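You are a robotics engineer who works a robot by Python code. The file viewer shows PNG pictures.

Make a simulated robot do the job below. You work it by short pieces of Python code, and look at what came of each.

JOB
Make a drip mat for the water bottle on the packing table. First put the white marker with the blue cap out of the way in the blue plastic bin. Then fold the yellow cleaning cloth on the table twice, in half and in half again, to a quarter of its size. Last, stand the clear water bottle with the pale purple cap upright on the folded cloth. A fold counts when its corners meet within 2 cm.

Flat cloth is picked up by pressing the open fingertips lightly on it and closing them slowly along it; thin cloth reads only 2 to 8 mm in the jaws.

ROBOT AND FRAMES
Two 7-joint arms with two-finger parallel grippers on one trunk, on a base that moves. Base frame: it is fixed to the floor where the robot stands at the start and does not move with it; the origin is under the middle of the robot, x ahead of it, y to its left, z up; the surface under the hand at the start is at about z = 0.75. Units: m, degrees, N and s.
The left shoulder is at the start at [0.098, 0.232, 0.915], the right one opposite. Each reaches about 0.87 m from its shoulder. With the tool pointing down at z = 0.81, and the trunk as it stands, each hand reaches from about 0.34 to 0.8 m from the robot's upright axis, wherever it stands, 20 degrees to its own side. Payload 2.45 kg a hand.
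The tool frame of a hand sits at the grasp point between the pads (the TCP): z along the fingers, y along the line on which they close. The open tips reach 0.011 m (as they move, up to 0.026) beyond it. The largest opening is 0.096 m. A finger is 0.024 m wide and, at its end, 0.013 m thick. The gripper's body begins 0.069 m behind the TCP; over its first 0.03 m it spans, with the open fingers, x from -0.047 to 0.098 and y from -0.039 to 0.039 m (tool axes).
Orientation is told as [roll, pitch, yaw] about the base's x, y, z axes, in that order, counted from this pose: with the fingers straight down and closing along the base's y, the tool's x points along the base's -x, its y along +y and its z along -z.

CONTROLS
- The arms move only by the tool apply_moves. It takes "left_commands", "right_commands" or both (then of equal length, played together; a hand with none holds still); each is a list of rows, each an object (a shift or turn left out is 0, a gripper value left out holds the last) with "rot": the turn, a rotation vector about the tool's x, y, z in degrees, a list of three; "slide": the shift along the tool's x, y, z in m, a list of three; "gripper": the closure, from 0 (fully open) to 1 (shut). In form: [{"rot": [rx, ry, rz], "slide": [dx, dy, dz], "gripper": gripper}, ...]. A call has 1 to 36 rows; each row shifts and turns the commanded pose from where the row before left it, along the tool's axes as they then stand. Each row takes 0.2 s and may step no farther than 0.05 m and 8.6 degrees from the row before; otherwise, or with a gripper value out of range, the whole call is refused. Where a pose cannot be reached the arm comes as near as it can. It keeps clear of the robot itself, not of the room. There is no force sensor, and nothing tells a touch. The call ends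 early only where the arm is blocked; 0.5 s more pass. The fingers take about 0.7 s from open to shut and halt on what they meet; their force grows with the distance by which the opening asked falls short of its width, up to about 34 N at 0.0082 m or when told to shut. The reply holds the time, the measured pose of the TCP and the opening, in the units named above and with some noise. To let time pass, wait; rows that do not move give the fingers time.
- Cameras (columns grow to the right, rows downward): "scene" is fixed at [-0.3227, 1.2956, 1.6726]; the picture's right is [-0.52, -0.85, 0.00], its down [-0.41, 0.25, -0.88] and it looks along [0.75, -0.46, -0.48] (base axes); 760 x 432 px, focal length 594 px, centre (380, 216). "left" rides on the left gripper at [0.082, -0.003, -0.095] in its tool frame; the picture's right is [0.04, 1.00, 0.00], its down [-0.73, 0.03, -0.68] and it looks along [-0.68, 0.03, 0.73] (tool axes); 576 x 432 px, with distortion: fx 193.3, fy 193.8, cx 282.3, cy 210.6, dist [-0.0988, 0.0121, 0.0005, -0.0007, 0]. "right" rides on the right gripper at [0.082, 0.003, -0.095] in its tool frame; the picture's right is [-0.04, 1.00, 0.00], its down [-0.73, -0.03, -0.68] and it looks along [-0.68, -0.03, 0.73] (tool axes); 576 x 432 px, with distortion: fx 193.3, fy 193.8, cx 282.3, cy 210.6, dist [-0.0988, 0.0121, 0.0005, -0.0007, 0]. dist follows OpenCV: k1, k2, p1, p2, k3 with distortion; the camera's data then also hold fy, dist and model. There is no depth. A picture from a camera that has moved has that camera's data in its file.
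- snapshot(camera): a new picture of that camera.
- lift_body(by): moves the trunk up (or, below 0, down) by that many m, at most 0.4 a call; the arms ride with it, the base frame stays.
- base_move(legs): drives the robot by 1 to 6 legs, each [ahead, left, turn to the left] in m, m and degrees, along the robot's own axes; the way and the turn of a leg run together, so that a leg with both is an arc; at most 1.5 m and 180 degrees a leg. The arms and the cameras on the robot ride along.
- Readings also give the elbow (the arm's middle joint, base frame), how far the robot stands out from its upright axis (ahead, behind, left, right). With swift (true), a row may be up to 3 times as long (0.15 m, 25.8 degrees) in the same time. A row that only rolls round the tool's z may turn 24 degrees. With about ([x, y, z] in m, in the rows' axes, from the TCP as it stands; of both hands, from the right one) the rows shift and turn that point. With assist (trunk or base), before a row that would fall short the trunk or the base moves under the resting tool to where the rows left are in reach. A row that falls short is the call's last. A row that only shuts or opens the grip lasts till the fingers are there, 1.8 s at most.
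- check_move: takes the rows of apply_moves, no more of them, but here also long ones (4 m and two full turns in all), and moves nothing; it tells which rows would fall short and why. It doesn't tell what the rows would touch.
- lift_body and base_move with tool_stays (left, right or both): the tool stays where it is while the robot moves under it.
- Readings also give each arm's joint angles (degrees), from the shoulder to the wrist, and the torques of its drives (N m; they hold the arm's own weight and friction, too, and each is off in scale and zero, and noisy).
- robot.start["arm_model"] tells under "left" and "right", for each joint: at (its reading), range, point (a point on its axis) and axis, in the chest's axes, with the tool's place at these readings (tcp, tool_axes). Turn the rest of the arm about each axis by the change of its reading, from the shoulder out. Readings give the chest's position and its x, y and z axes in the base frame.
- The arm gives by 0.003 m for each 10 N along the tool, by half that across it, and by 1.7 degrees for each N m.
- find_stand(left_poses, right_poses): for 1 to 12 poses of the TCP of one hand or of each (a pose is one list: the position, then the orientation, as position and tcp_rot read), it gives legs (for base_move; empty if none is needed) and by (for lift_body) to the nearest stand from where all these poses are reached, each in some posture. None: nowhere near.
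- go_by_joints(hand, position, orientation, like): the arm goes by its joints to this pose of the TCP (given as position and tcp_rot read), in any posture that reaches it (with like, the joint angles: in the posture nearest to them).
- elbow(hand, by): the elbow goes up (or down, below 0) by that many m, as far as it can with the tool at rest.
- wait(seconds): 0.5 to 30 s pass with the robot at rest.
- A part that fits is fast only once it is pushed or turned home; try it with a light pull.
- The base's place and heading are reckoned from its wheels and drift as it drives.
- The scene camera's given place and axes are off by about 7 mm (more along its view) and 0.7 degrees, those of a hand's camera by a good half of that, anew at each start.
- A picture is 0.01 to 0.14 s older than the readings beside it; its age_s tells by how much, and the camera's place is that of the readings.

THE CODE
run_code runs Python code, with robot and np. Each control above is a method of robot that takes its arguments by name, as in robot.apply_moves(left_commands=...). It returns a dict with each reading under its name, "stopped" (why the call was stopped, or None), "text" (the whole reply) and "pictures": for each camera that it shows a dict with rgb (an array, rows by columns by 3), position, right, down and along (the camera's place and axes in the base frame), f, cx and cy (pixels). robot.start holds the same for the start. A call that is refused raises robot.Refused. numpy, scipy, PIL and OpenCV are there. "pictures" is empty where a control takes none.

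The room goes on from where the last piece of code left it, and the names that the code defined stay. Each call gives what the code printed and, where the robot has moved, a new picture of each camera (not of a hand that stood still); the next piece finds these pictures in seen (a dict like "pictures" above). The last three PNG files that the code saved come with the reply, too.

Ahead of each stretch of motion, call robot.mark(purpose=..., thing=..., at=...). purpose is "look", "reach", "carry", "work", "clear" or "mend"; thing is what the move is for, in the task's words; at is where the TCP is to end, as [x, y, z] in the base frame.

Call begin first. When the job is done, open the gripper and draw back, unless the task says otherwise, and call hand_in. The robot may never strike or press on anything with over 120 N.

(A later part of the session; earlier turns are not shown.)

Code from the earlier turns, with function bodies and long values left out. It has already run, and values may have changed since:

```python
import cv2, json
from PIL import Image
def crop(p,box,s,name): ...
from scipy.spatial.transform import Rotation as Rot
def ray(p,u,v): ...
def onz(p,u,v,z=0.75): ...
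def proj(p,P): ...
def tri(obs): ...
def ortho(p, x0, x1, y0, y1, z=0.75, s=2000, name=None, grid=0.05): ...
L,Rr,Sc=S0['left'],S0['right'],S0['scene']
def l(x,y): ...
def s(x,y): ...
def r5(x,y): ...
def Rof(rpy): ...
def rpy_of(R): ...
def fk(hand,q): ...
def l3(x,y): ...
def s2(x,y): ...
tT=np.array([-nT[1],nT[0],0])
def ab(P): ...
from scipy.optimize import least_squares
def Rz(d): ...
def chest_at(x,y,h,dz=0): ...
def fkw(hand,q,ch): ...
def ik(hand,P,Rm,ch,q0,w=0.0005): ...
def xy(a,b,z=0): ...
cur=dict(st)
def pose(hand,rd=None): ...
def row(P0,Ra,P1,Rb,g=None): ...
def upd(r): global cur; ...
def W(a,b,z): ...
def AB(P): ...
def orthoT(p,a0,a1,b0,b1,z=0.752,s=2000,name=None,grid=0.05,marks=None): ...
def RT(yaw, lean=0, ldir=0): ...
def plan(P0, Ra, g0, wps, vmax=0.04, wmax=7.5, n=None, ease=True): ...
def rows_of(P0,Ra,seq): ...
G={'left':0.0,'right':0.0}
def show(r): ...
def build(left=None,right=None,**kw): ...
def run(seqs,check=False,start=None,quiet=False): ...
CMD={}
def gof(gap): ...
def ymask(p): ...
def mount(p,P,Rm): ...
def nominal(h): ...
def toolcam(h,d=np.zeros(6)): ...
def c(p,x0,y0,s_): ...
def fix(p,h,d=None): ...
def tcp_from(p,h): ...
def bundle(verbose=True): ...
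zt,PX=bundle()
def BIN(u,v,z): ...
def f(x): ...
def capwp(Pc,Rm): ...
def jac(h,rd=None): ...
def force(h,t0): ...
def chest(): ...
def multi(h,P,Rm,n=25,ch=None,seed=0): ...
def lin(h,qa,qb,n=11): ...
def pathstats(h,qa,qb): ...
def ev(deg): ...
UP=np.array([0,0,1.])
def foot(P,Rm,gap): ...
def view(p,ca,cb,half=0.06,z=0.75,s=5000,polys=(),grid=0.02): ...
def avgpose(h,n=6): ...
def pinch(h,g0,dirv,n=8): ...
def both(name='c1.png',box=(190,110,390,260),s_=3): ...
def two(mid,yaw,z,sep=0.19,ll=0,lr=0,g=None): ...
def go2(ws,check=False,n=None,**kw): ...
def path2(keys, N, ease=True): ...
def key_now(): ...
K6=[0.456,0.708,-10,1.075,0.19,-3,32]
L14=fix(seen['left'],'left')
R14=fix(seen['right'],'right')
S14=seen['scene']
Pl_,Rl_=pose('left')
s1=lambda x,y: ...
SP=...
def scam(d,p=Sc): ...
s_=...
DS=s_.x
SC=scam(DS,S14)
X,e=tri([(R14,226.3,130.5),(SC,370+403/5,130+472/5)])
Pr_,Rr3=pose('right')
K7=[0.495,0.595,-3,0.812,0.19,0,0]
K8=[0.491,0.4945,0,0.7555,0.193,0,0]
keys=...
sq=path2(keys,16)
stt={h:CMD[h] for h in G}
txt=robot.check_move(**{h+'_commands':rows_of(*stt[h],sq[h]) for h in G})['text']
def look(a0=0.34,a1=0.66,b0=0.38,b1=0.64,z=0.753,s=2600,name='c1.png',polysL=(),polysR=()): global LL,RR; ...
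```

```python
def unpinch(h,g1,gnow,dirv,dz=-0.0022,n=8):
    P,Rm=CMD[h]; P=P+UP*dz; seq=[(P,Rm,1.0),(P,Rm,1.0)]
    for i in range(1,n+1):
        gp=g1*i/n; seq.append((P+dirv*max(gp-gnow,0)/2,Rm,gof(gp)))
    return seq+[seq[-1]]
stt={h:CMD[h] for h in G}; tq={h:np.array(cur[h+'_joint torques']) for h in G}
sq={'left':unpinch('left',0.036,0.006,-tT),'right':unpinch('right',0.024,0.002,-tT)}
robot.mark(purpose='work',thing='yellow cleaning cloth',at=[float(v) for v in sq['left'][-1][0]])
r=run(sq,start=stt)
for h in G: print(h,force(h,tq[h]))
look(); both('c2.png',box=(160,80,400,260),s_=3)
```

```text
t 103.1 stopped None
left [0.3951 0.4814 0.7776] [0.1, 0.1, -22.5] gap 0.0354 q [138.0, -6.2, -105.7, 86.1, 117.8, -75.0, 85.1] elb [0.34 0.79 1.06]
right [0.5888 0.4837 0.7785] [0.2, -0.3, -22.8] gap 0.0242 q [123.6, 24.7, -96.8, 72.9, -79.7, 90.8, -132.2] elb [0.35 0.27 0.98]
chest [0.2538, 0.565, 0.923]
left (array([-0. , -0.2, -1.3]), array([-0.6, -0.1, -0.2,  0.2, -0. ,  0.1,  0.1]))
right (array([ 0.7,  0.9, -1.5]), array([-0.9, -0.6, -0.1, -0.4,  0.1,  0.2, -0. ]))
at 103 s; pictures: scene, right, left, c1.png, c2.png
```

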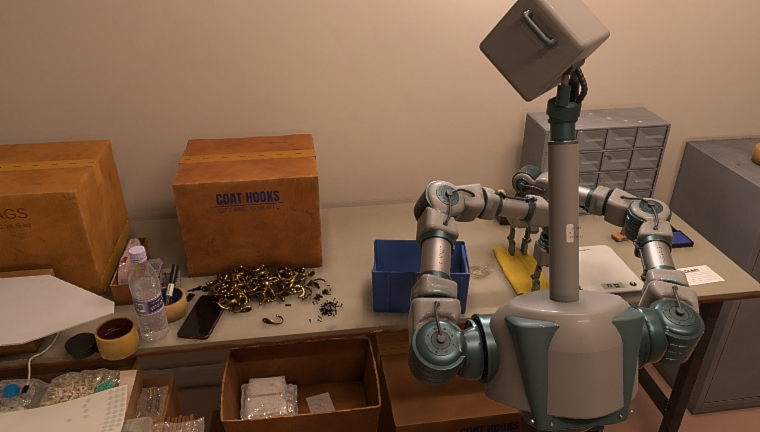

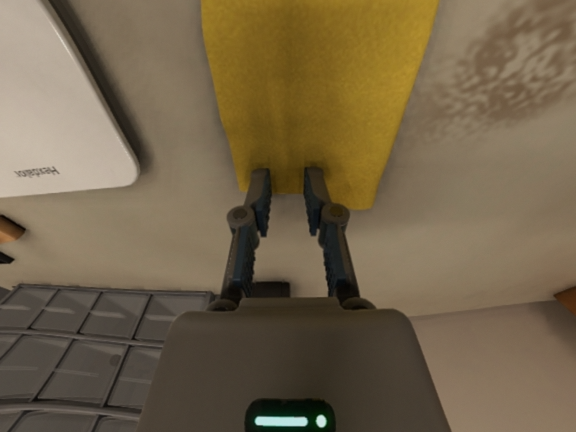

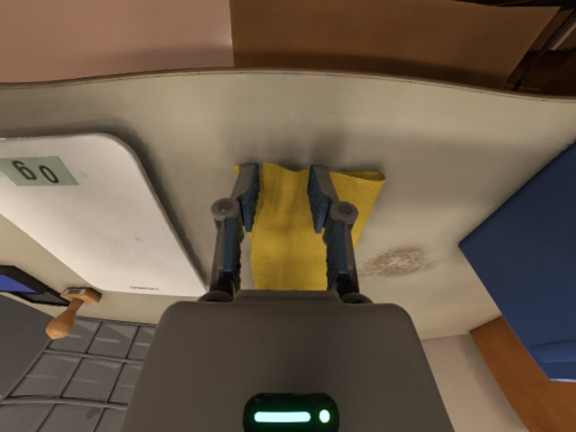

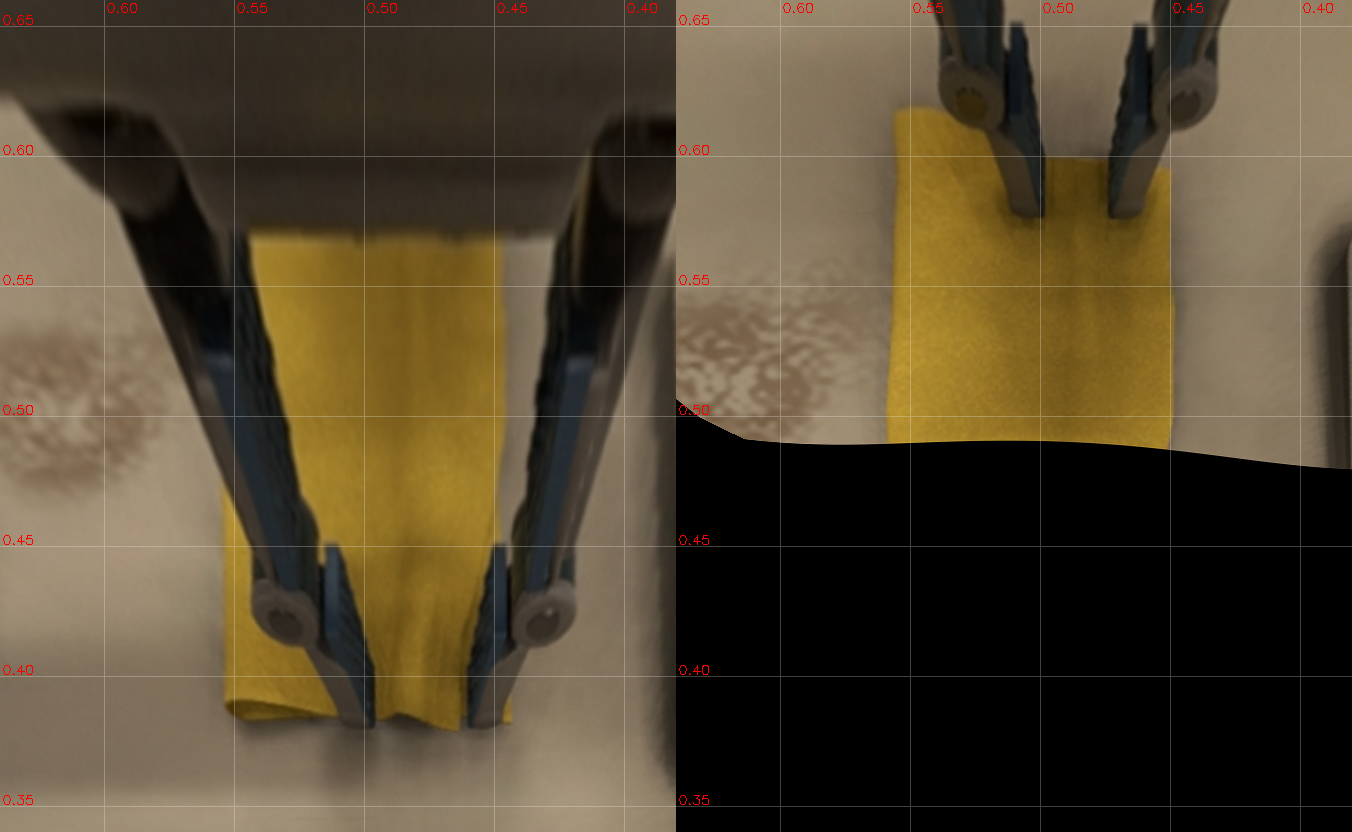

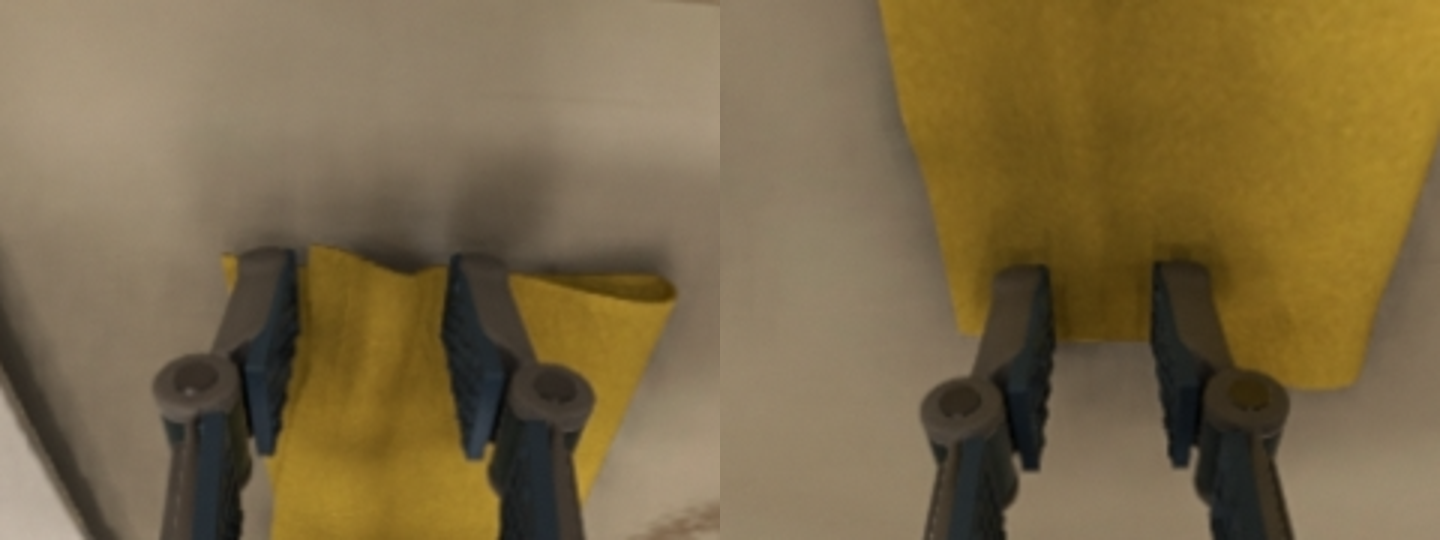

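```python
P,Rm=CMD['left']; g=G['left']; tq={h:np.array(cur[h+'_joint torques']) for h in G}
def off(da,db,dz): return P+W(da,db,dz)
seq=[(off(0,0,0.007),Rm,g),(off(0,0.011,0.011),Rm,g),(off(0,0.022,0.007),Rm,g),(off(0,0.022,-0.0015),Rm,g),(off(0,0.022,-0.0015),Rm,g)]
seq+=[(off(0,0.022-d,-0.0015),Rm,g) for d in (0.003,0.007,0.011,0.0145,0.016)]
robot.mark(purpose='mend',thing='yellow cleaning cloth',at=[float(v) for v in seq[-1][0]])
r=run({'left':seq},start={'left':(P,Rm)})
print(force('left',tq['left']))
look(); both('c2.png',box=(160,80,400,260),s_=3)
```

```text
t 105.5 stopped None
left [0.396  0.4866 0.7785] [0.0, 0.2, -22.4] gap 0.0354 q [138.8, -5.1, -106.0, 87.4, 118.1, -74.6, 85.2] elb [0.33 0.79 1.06]
right [0.5888 0.4838 0.7785] [0.2, -0.3, -22.8] gap 0.0245 q [124.0, 24.8, -96.7, 73.0, -79.7, 91.0, -132.1] elb [0.35 0.27 0.98]
chest [0.2528, 0.5641, 0.9206]
(array([ 0.6, -0.9, -2.6]), array([-1. , -0.5, -0.5,  0. , -0. ,  0. , -0.1]))
at 105 s; pictures: scene, left, c1.png, c2.png
```

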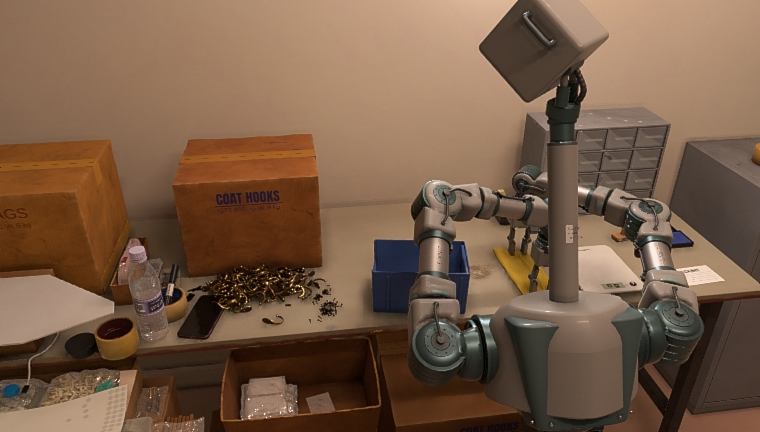

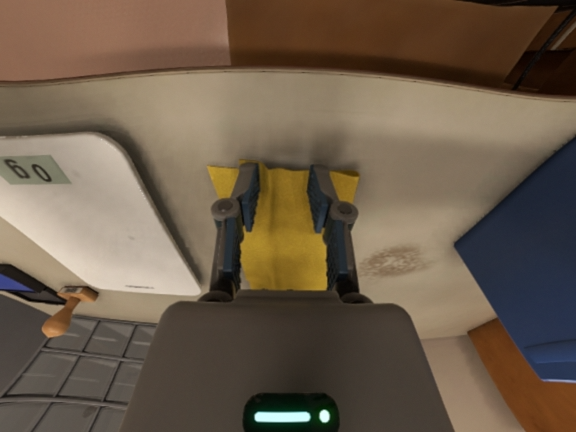

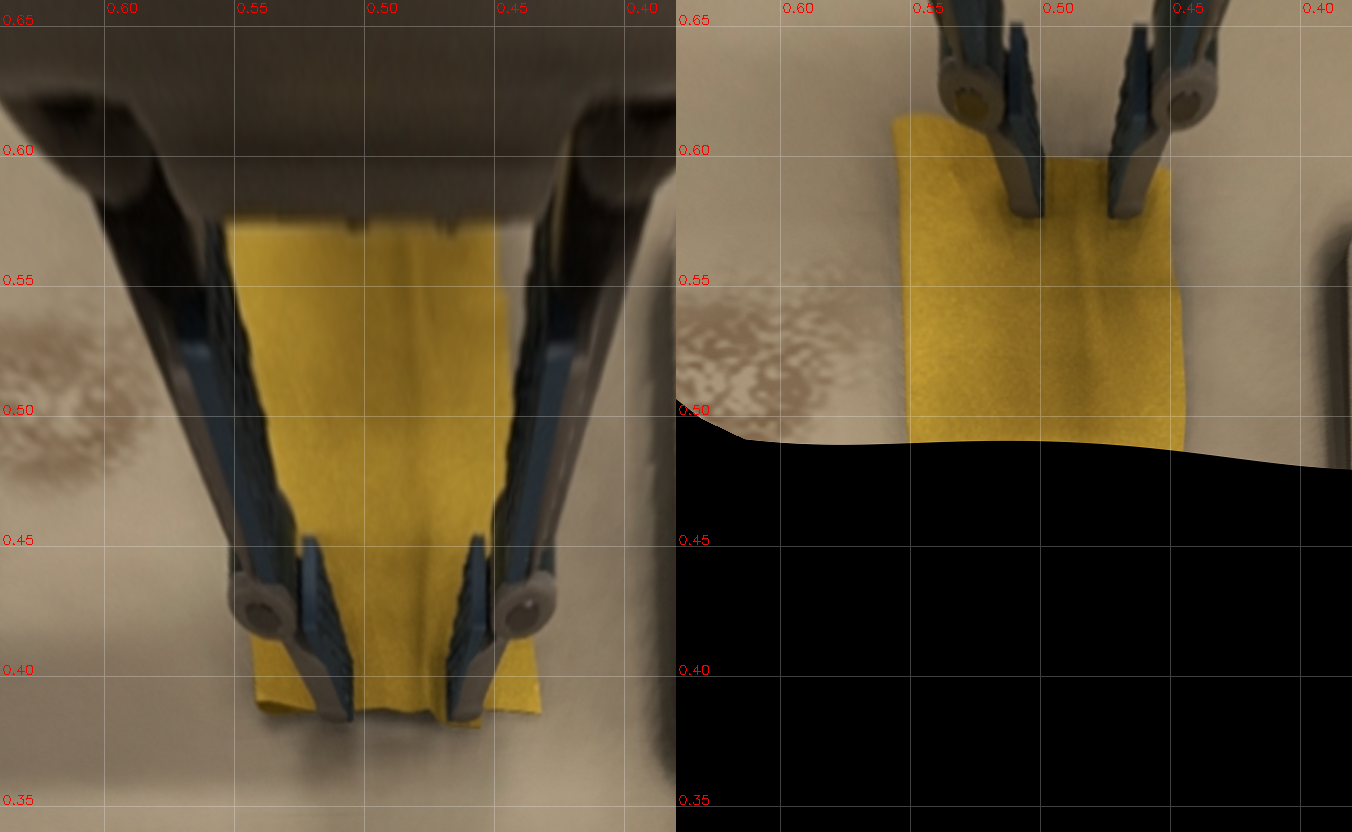

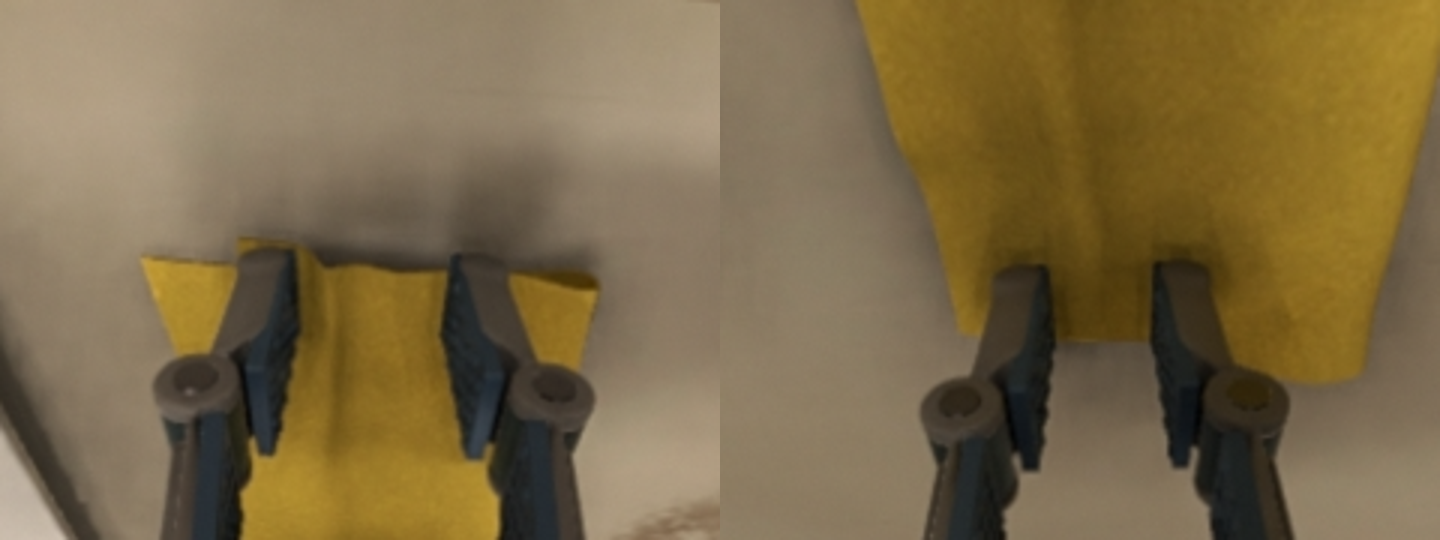

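```python
P,Rm=CMD['left']; g=G['left']
Rt=RT(0,10,180); CP=np.array([-0.012,0,0.0248])
def at(a_,b_,z_): return W(a_,b_,z_)-Rt@CP
dcm=AB(pose('left')[0])-AB(P); print(dcm)
wps=[(P+W(-0.002,0,0.012),Rm,g),(at(0.3848,0.461,0.764),Rt,gof(0.004)),(at(0.3848,0.460,0.7498),Rt,1.0)]
seq=plan(P,Rm,g,wps,n=9)
robot.mark(purpose='mend',thing='yellow cleaning cloth',at=[float(v) for v in seq[-1][0]])
r=run({'left':seq},start={'left':(P,Rm)})
print(force('left',tq['left']), AB(pose('left')[0]+pose('left')[1]@CP))
look(); both('c2.png',box=(210,130,370,250),s_=5)
```

```text
[0.00153631 0.00109907 0.0017    ]
t 107.5 stopped None
left [0.3785 0.4605 0.7779] [-0.1, 10.1, -22.6] gap 0.0 q [134.3, -9.1, -103.7, 78.6, 125.2, -79.8, 80.8] elb [0.34 0.77 1.04]
right [0.5888 0.4837 0.7787] [0.2, -0.3, -22.8] gap 0.0245 q [123.7, 24.7, -96.8, 72.9, -79.7, 90.9, -132.1] elb [0.34 0.27 0.98]
chest [0.2537, 0.565, 0.9214]
(array([-0.8,  2.1, -0.4]), array([-0.2,  0.4, -0.5,  0.7,  0.1, -0.1,  0. ])) [0.38594656 0.46044728 0.75137996]
at 108 s; pictures: scene, left, c1.png, c2.png
```

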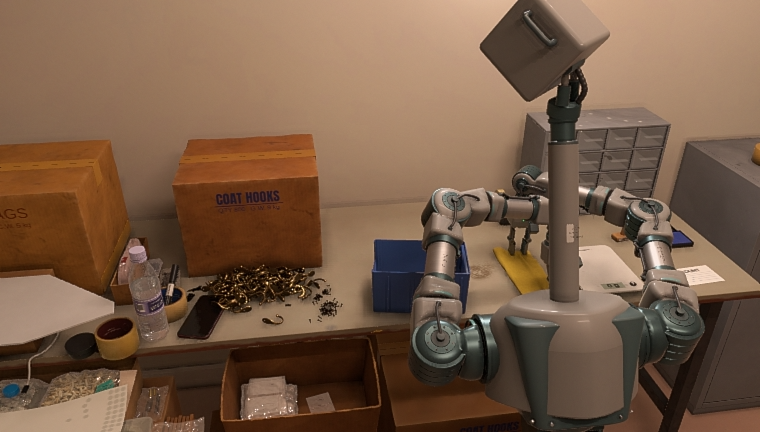

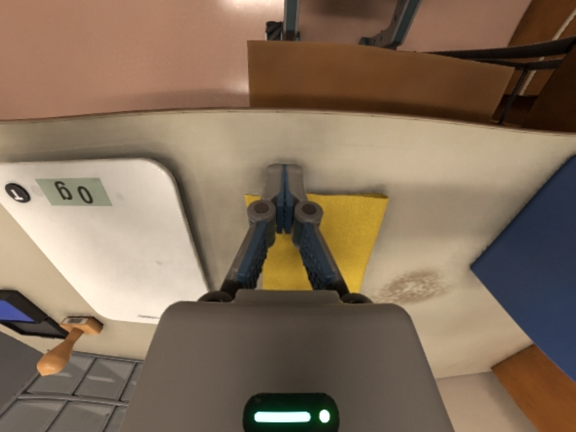

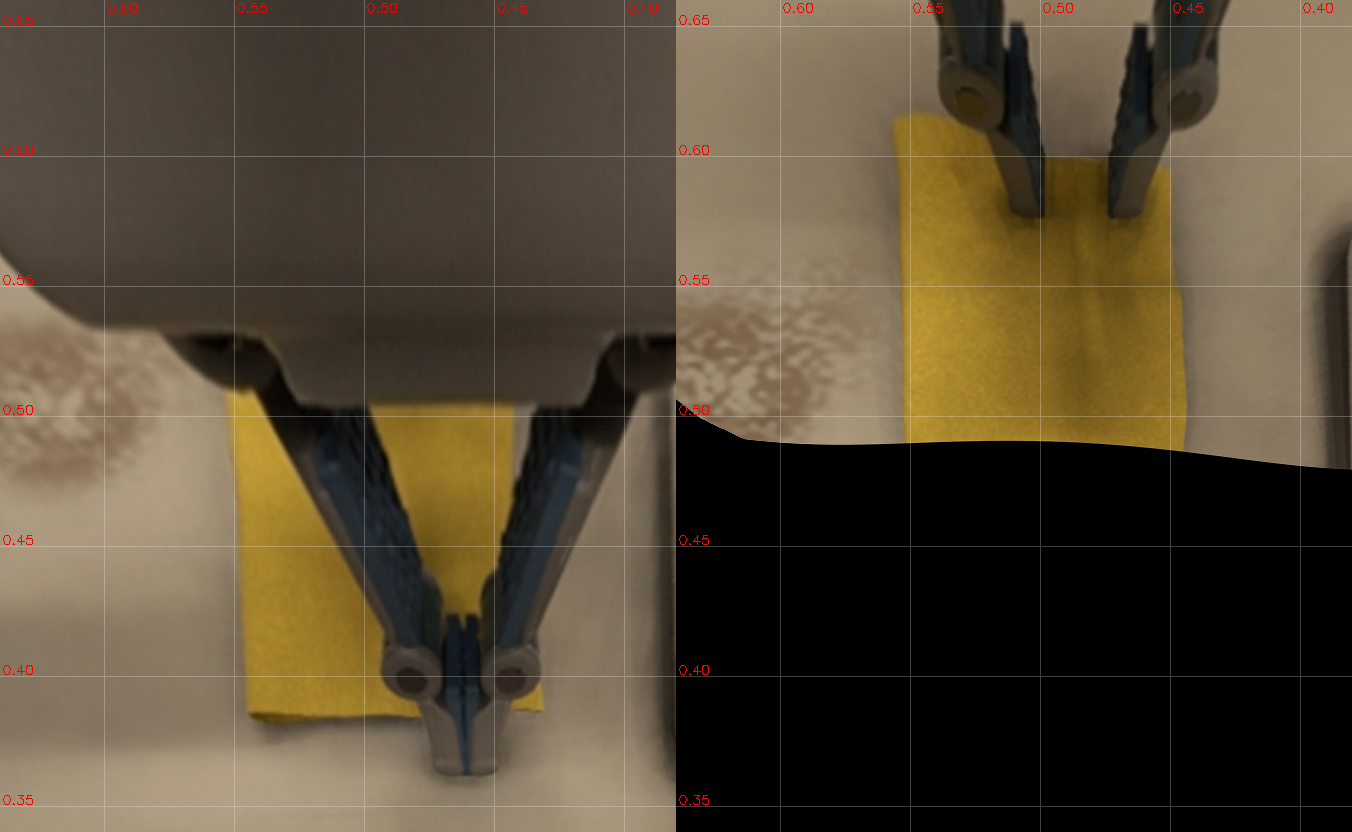

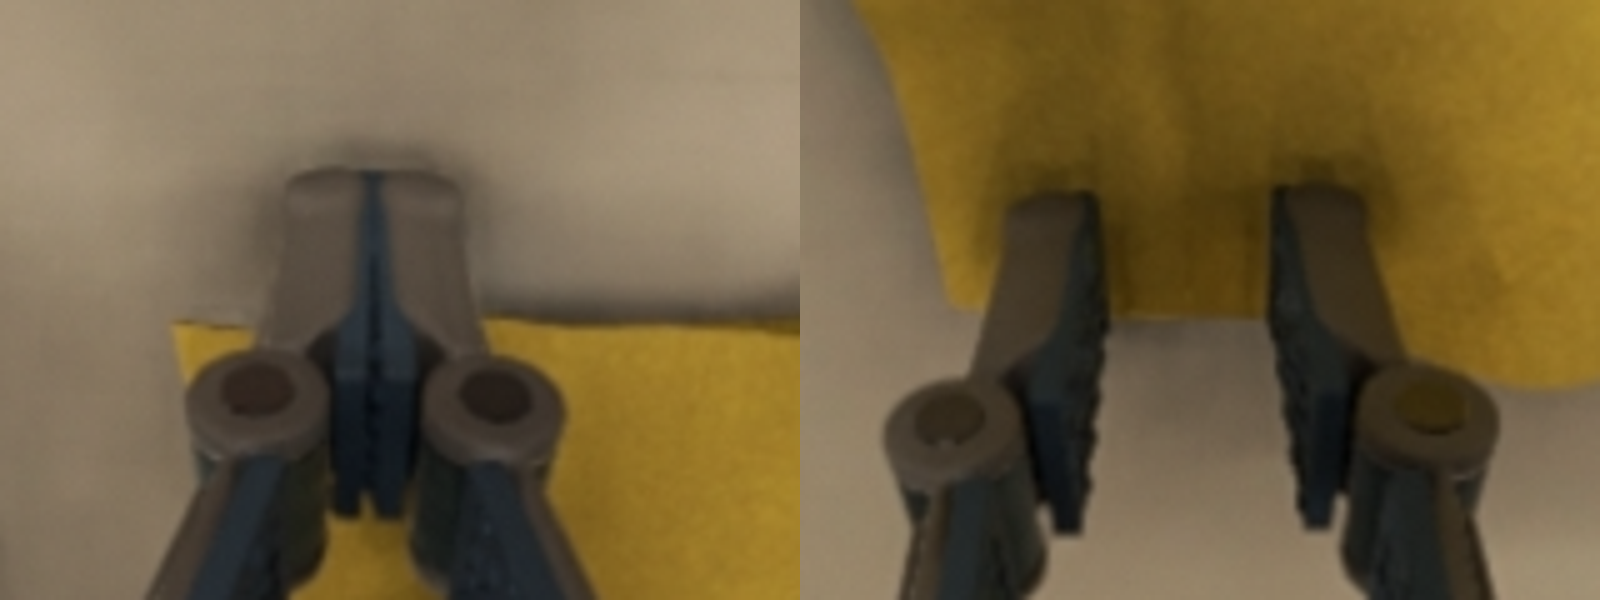

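```python
P,Rm=CMD['left']
seq=[(P+W(-0.0005,0,-0.0013),Rm,1.0)]+[(P+W(-0.0005-d*0.04,-d,-0.0013),Rm,1.0) for d in (0.003,0.007,0.012,0.017,0.0205,0.022)]
robot.mark(purpose='mend',thing='yellow cleaning cloth',at=[float(v) for v in seq[-1][0]])
r=run({'left':seq},start={'left':(P,Rm)})
print(force('left',tq['left']), AB(pose('left')[0]+pose('left')[1]@CP))
look(); both('c2.png',box=(240,130,400,250),s_=5)
```

```text
t 109.4 stopped None
left [0.378  0.4397 0.7777] [0.0, 9.9, -22.5] gap 0.0 q [133.4, -12.8, -103.1, 73.8, 125.1, -81.1, 80.5] elb [0.34 0.75 1.03]
right [0.5887 0.4839 0.7786] [0.2, -0.3, -22.8] gap 0.0245 q [123.7, 24.7, -96.8, 72.8, -79.7, 90.9, -132.2] elb [0.34 0.27 0.98]
chest [0.2535, 0.5654, 0.9215]
(array([-2.1,  0.8, -3. ]), array([-1.1, -0.8, -0.8,  1.6,  0.2,  0.3, -0. ])) [0.38555487 0.43969499 0.75120614]
at 109 s; pictures: scene, left, c1.png, c2.png
```

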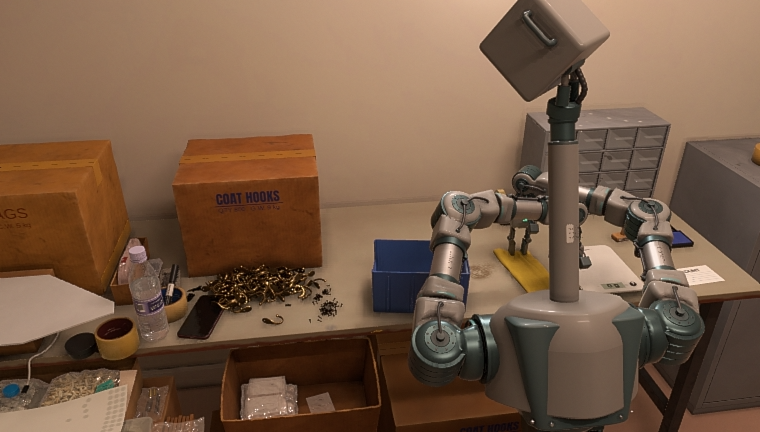

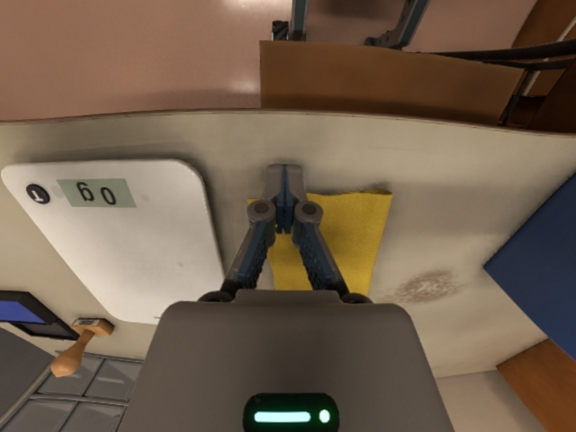

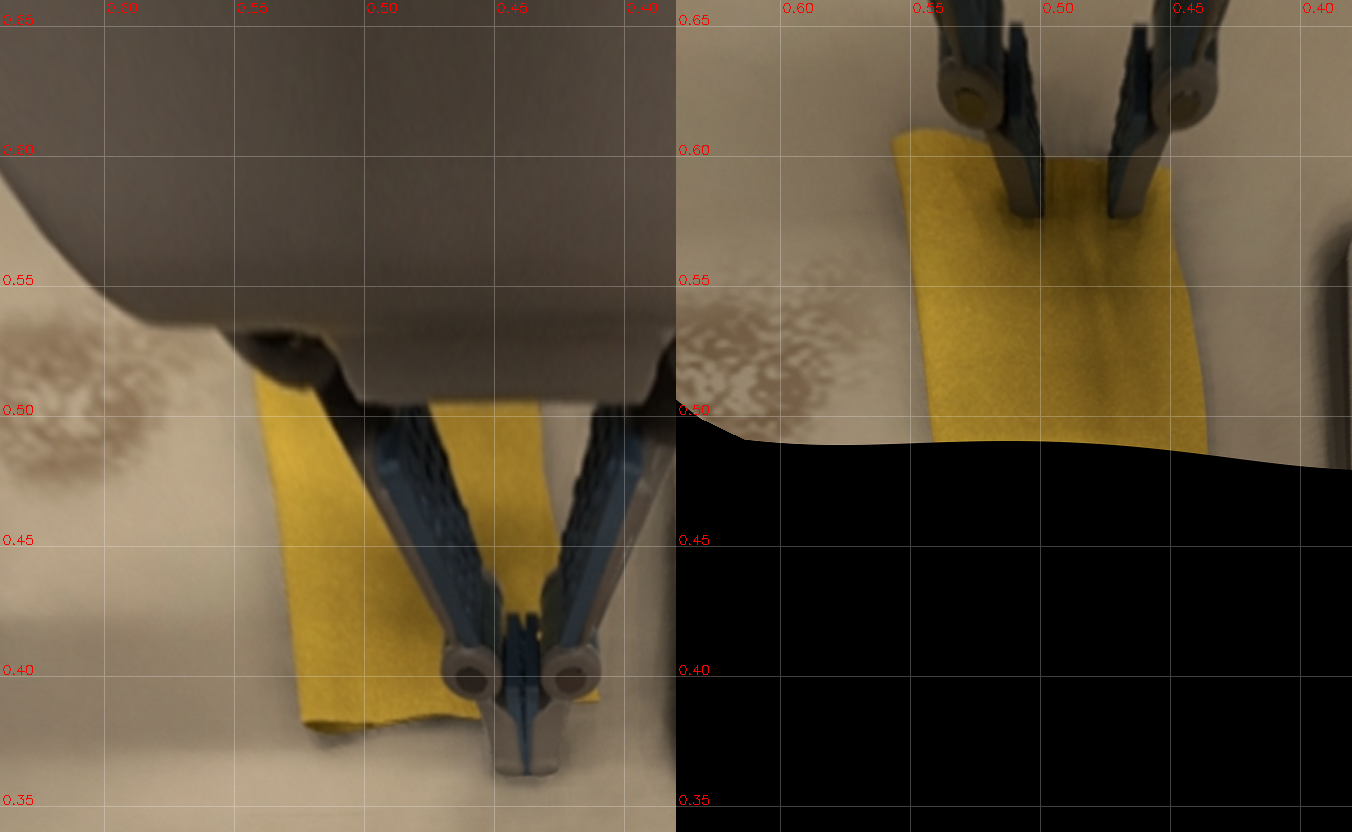

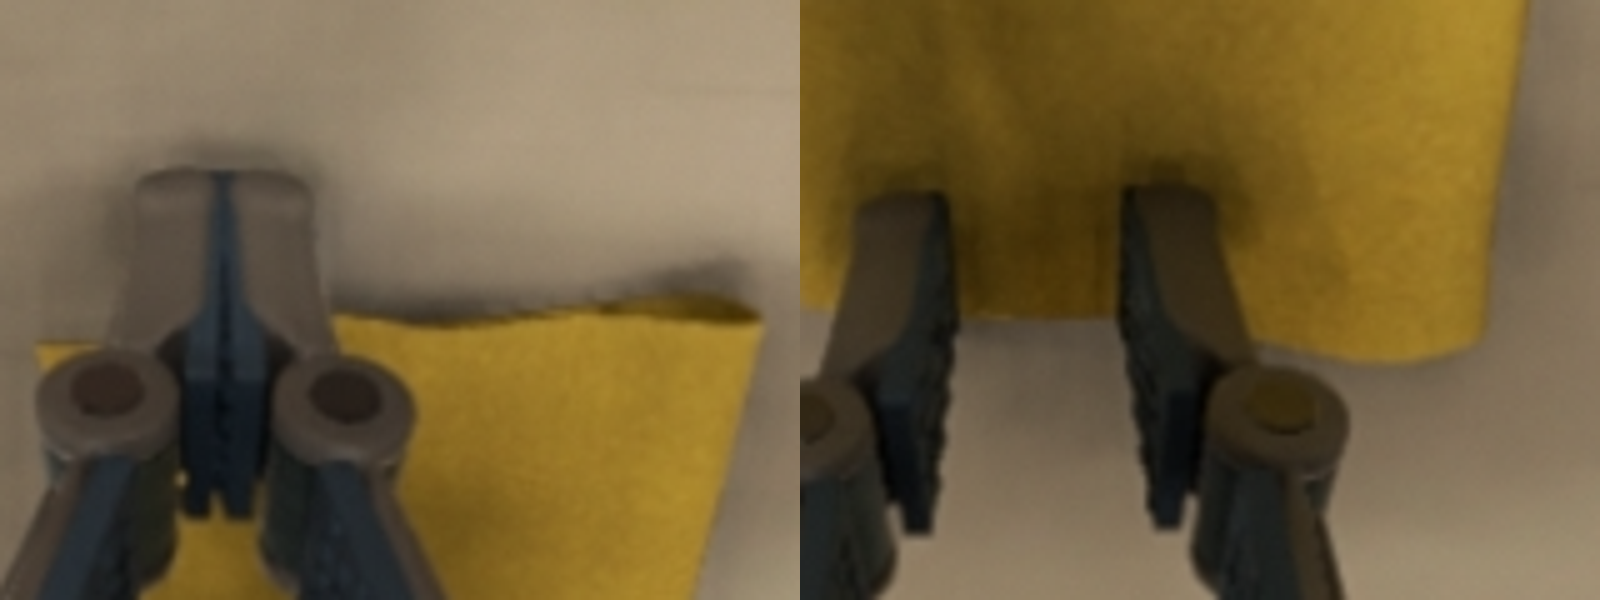

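```python
Pl0,Rl0=CMD['left']; Pr0,Rr0=CMD['right']
sl=plan(Pl0,Rl0,G['left'],[(Pl0+W(0,0,0.025),Rl0,None),(W(0.405,0.47,0.85),RT(0),gof(0.035))],n=6)
sr=plan(Pr0,Rr0,G['right'],[(Pr0+W(0,0,0.025),Rr0,None),(W(0.595,0.48,0.85),RT(0),gof(0.035))],n=6)
robot.mark(purpose='clear',thing='yellow cleaning cloth',at=[float(v) for v in sl[-1][0]])
r=run({'left':sl,'right':sr},start={h:CMD[h] for h in G})
look(s=3000,b0=0.37,b1=0.6); both('c2.png',box=(200,60,380,240),s_=4)
```

```text
t 111.0 stopped None
left [0.4066 0.4689 0.8524] [-0.2, 0.3, -22.4] gap 0.0352 q [142.6, -7.3, -100.6, 77.6, 122.7, -83.5, 80.4] elb [0.32 0.78 1.08]
right [0.5963 0.4829 0.8504] [0.1, -0.1, -22.9] gap 0.0342 q [129.0, 22.1, -94.0, 65.8, -77.0, 98.2, -135.8] elb [0.35 0.29 1.01]
chest [0.254, 0.5663, 0.9205]
at 111 s; pictures: scene, right, left, c1.png, c2.png
```

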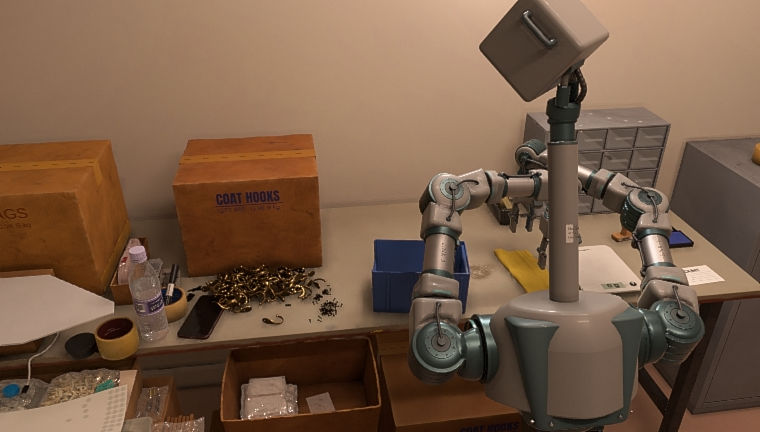

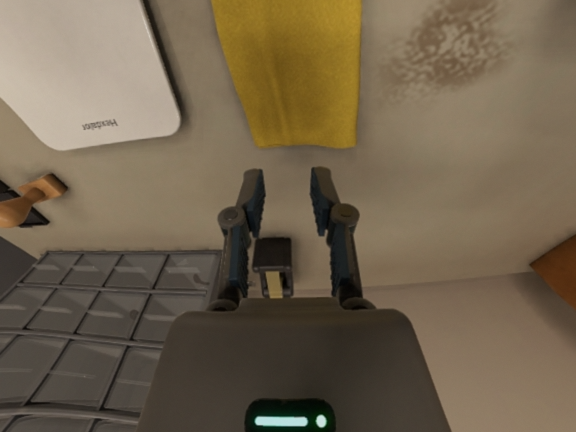

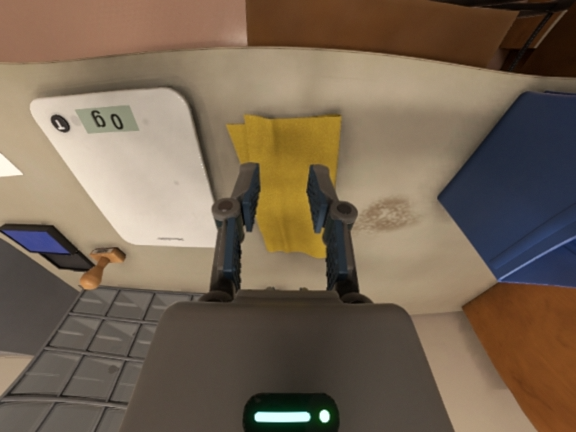

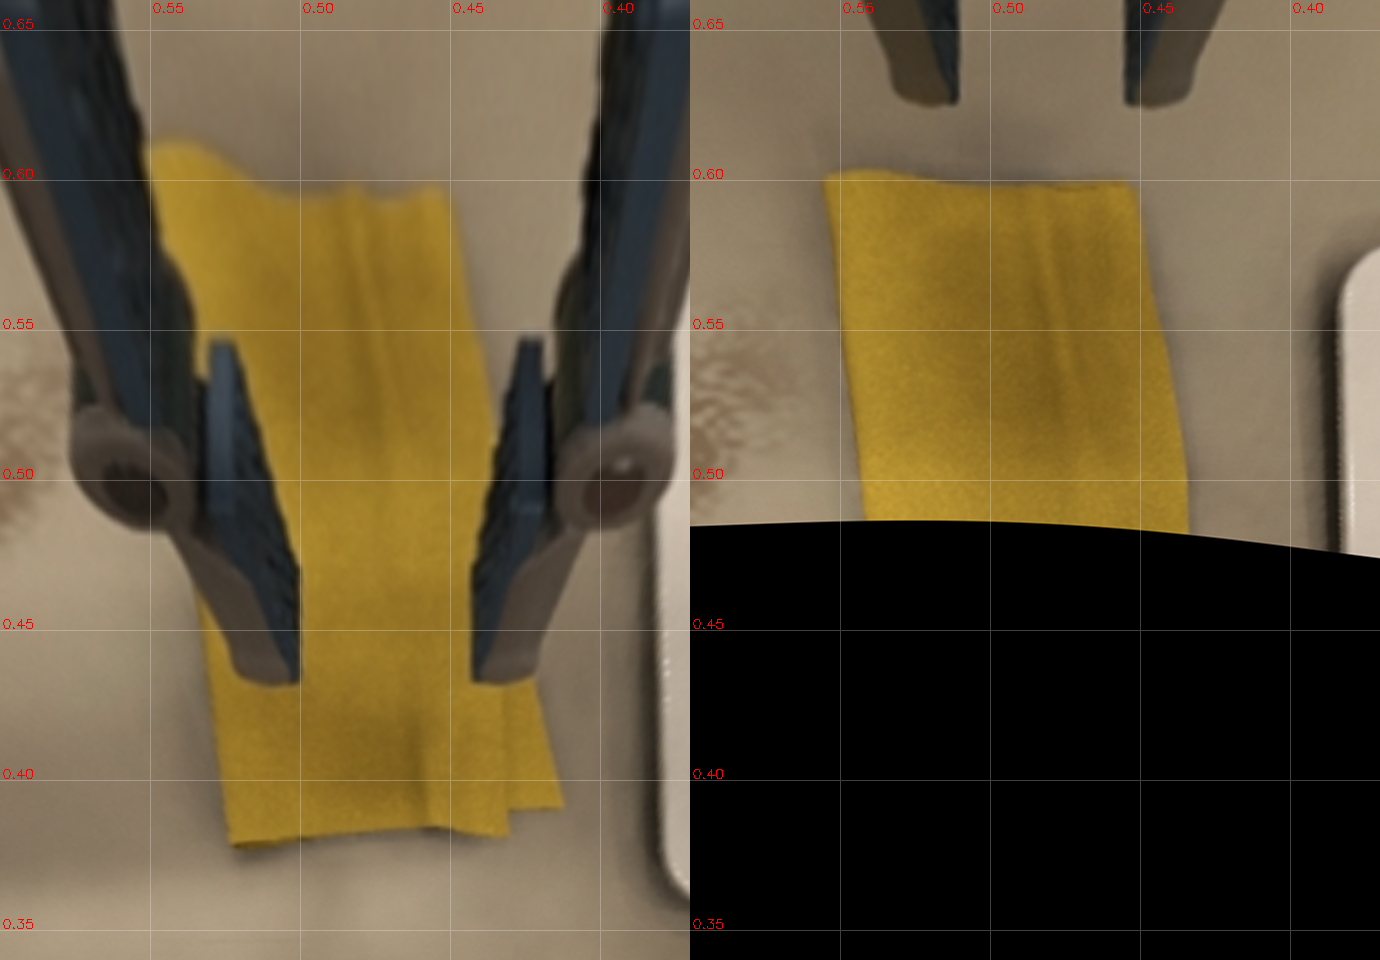

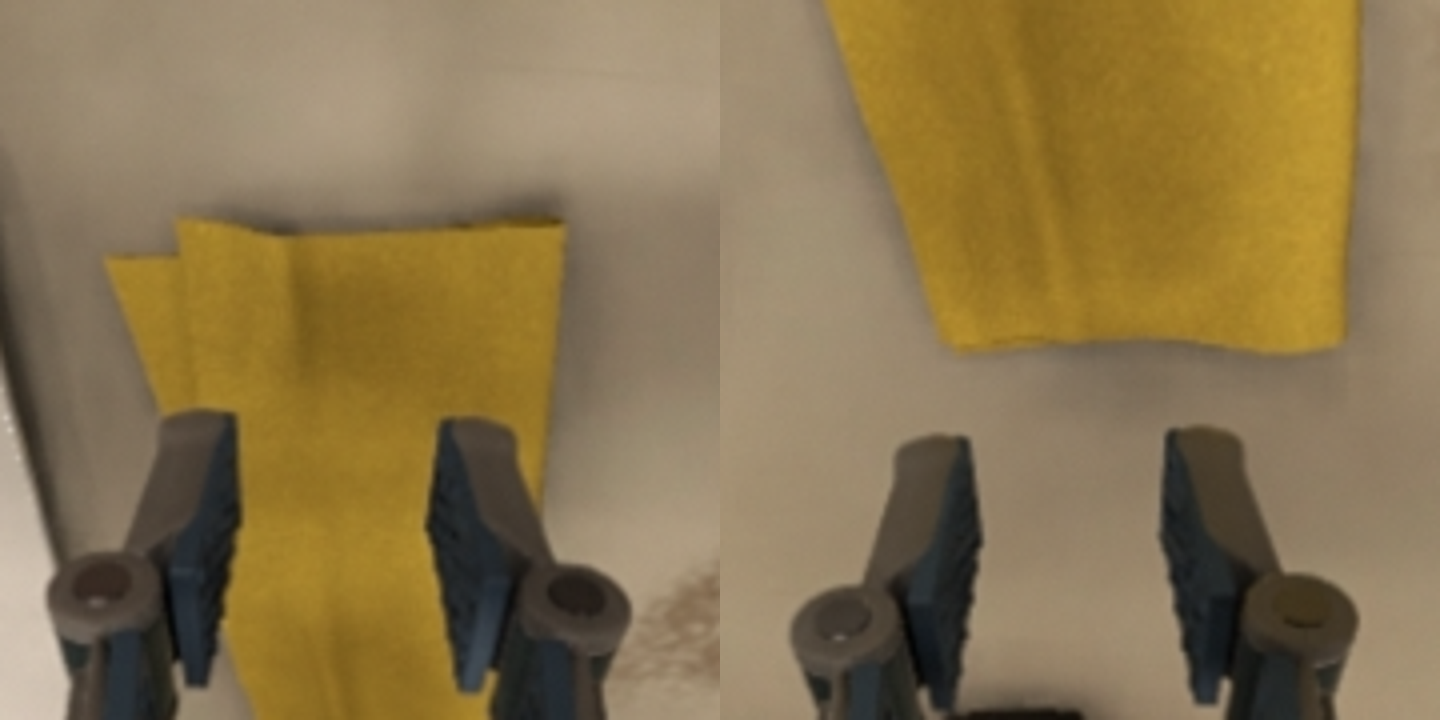

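```python
cc=c(LL,200,60,4)
T_=onz(*cc(176,216),z=0.7508); B_=onz(*cc(104,256),z=0.7508); print(AB(T_),AB(B_),np.linalg.norm(T_-B_))
d_=(B_-T_)/np.linalg.norm(B_-T_); da=AB(d_); psi=np.degrees(np.arctan2(da[0],-da[1])); print(psi)
Rf=RT(psi); e_=ev(psi); gapF=np.linalg.norm(T_-B_)-0.0065
Pf=(T_+B_)/2+e_*(0.0038-0.012); Pf[2]=0.7760
stt={'left':pose('left')}
seq=plan(*stt['left'],G['left'],[(Pf+UP*0.012,Rf,gof(gapF))],vmax=0.03)
robot.mark(purpose='mend',thing='yellow cleaning cloth',at=[float(v) for v in Pf])
r=run({'left':seq},start=stt); print(AB(Pf),gapF)
LL=fix(robot.snapshot(camera='left')['pictures']['left'],'left')
Image.fromarray(view(LL,0.385,0.425,half=0.045,z=0.7508,s=9000,polys=foot(Pf,Rf,gapF),grid=0.01)).save('c1.png'); crop(LL,(230,130,350,240),8,'c2.png')
```

```text
[0.38128165 0.43029424 0.7508    ] [0.39112262 0.41159926 0.7508    ] 0.021126923336215703
27.76215862160533
t 113.0 stopped None
left [0.3798 0.4195 0.7839] [0.3, -0.3, 4.9] gap 0.0146 q [140.9, -17.1, -107.7, 75.5, 124.3, -74.2, 110.9] elb [0.31 0.72 1.07]
right [0.5974 0.4801 0.8493] [0.1, -0.2, -22.9] gap 0.0342 q [128.8, 22.0, -95.0, 65.5, -76.6, 97.5, -136.1] elb [0.34 0.29 1.01]
chest [0.2528, 0.5653, 0.925]
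[0.37894605 0.41712717 0.776     ] 0.014626923336215705
at 113 s; pictures: scene, left, c1.png, c2.png
```

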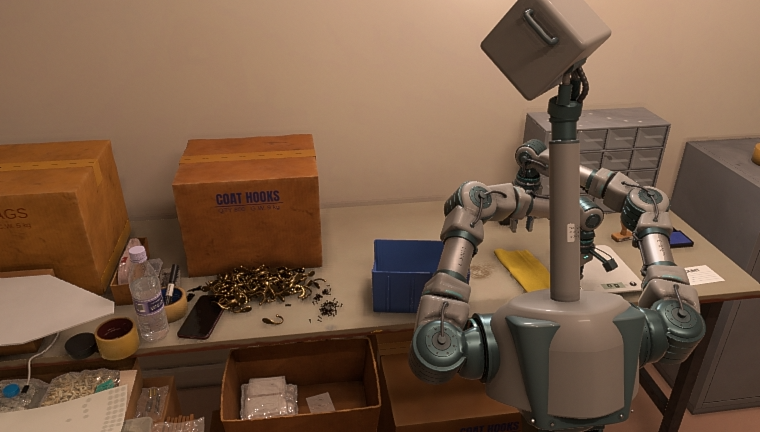

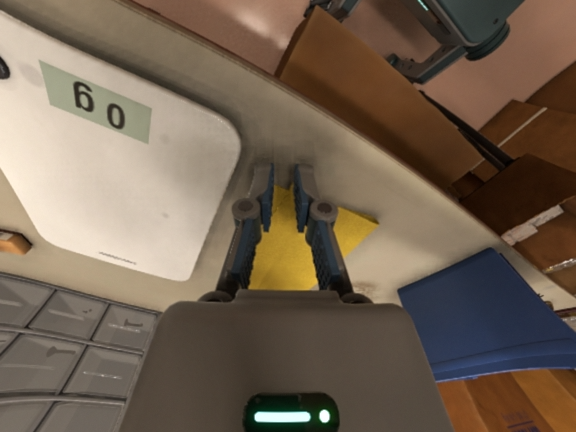

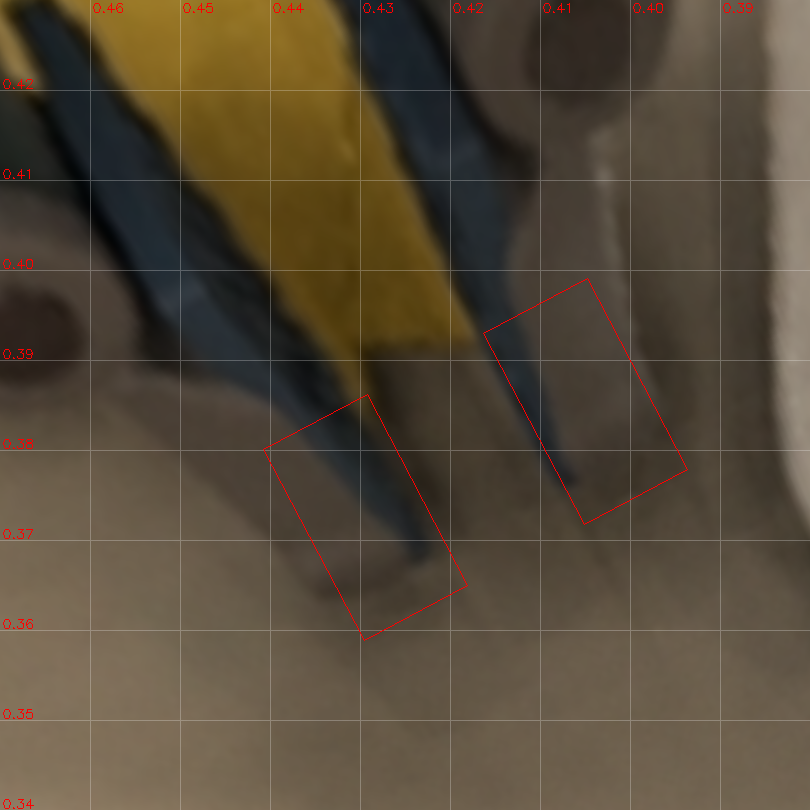

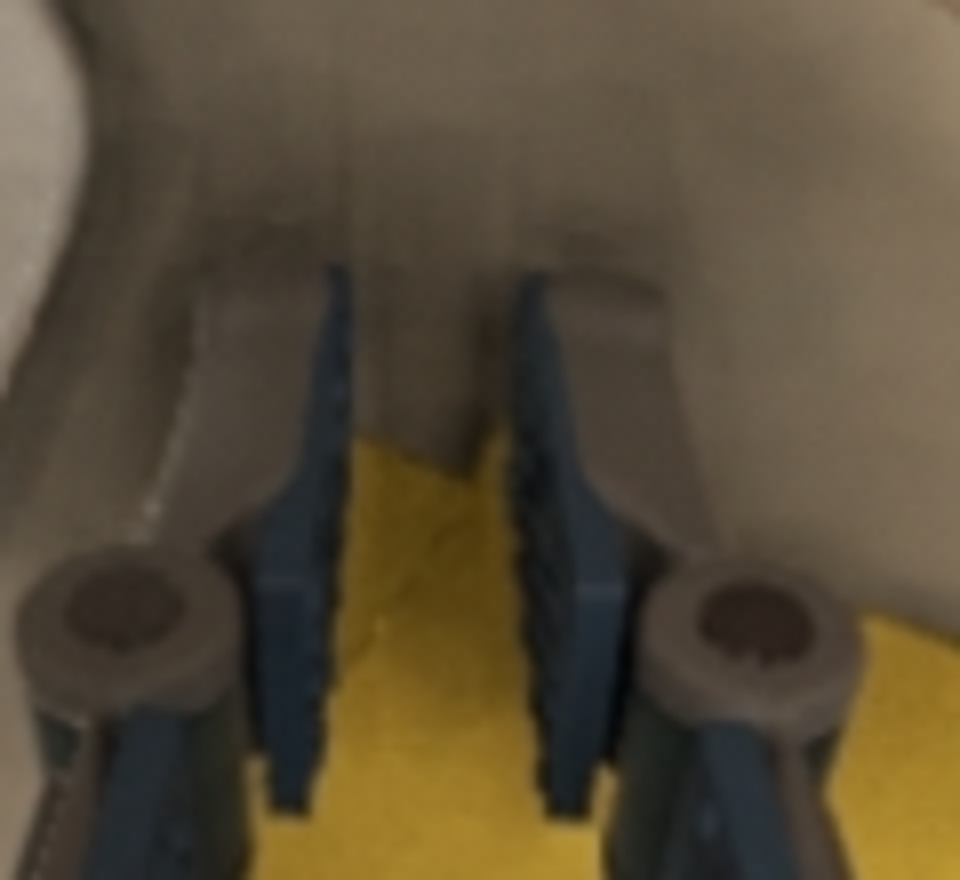

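```python
def est(h):
    p=robot.snapshot(camera=h)['pictures'][h]; P1,R1_=tcp_from(p,h); P2,R2_=pose(h)
    return (P1+P2)/2,Rot.from_matrix([R1_,R2_]).mean().as_matrix()
P,Rm=est('left'); print(AB(P),AB(pose('left')[0]))
tq['left']=np.array(cur['left_joint torques'])
Pf2=Pf+W(0.0008,0,0); Pf2[2]=0.7757
seq=[(Pf2+UP*0.003,Rf,None),(Pf2,Rf,None),(Pf2,Rf,None)]
robot.mark(purpose='mend',thing='yellow cleaning cloth',at=[float(v) for v in Pf2])
r=run({'left':seq},start={'left':(P,Rm)}); print(force('left',tq['left']),AB(est('left')[0]))
LL=fix(robot.snapshot(camera='left')['pictures']['left'],'left'); crop(LL,(230,130,400,260),6,'c2.png')
```

```text
[0.37956958 0.41908773 0.78419096] [0.37984252 0.41950263 0.7839    ]
t 113.9 stopped None
left [0.3798 0.4161 0.7765] [-0.1, -0.1, 4.9] gap 0.0146 q [140.0, -17.3, -108.1, 75.5, 123.8, -73.4, 111.1] elb [0.31 0.72 1.06]
right [0.5973 0.4803 0.8495] [0.1, -0.2, -22.9] gap 0.0342 q [128.8, 22.0, -95.0, 65.5, -76.6, 97.5, -136.1] elb [0.34 0.29 1.01]
chest [0.2526, 0.5655, 0.9251]
(array([-0.2,  0.2, -0.8]), array([-0.3, -0.2, -0.2,  0.3,  0.1,  0. , -0.1])) [0.37912435 0.41623149 0.77644613]
at 114 s; pictures: scene, left, c2.png
```

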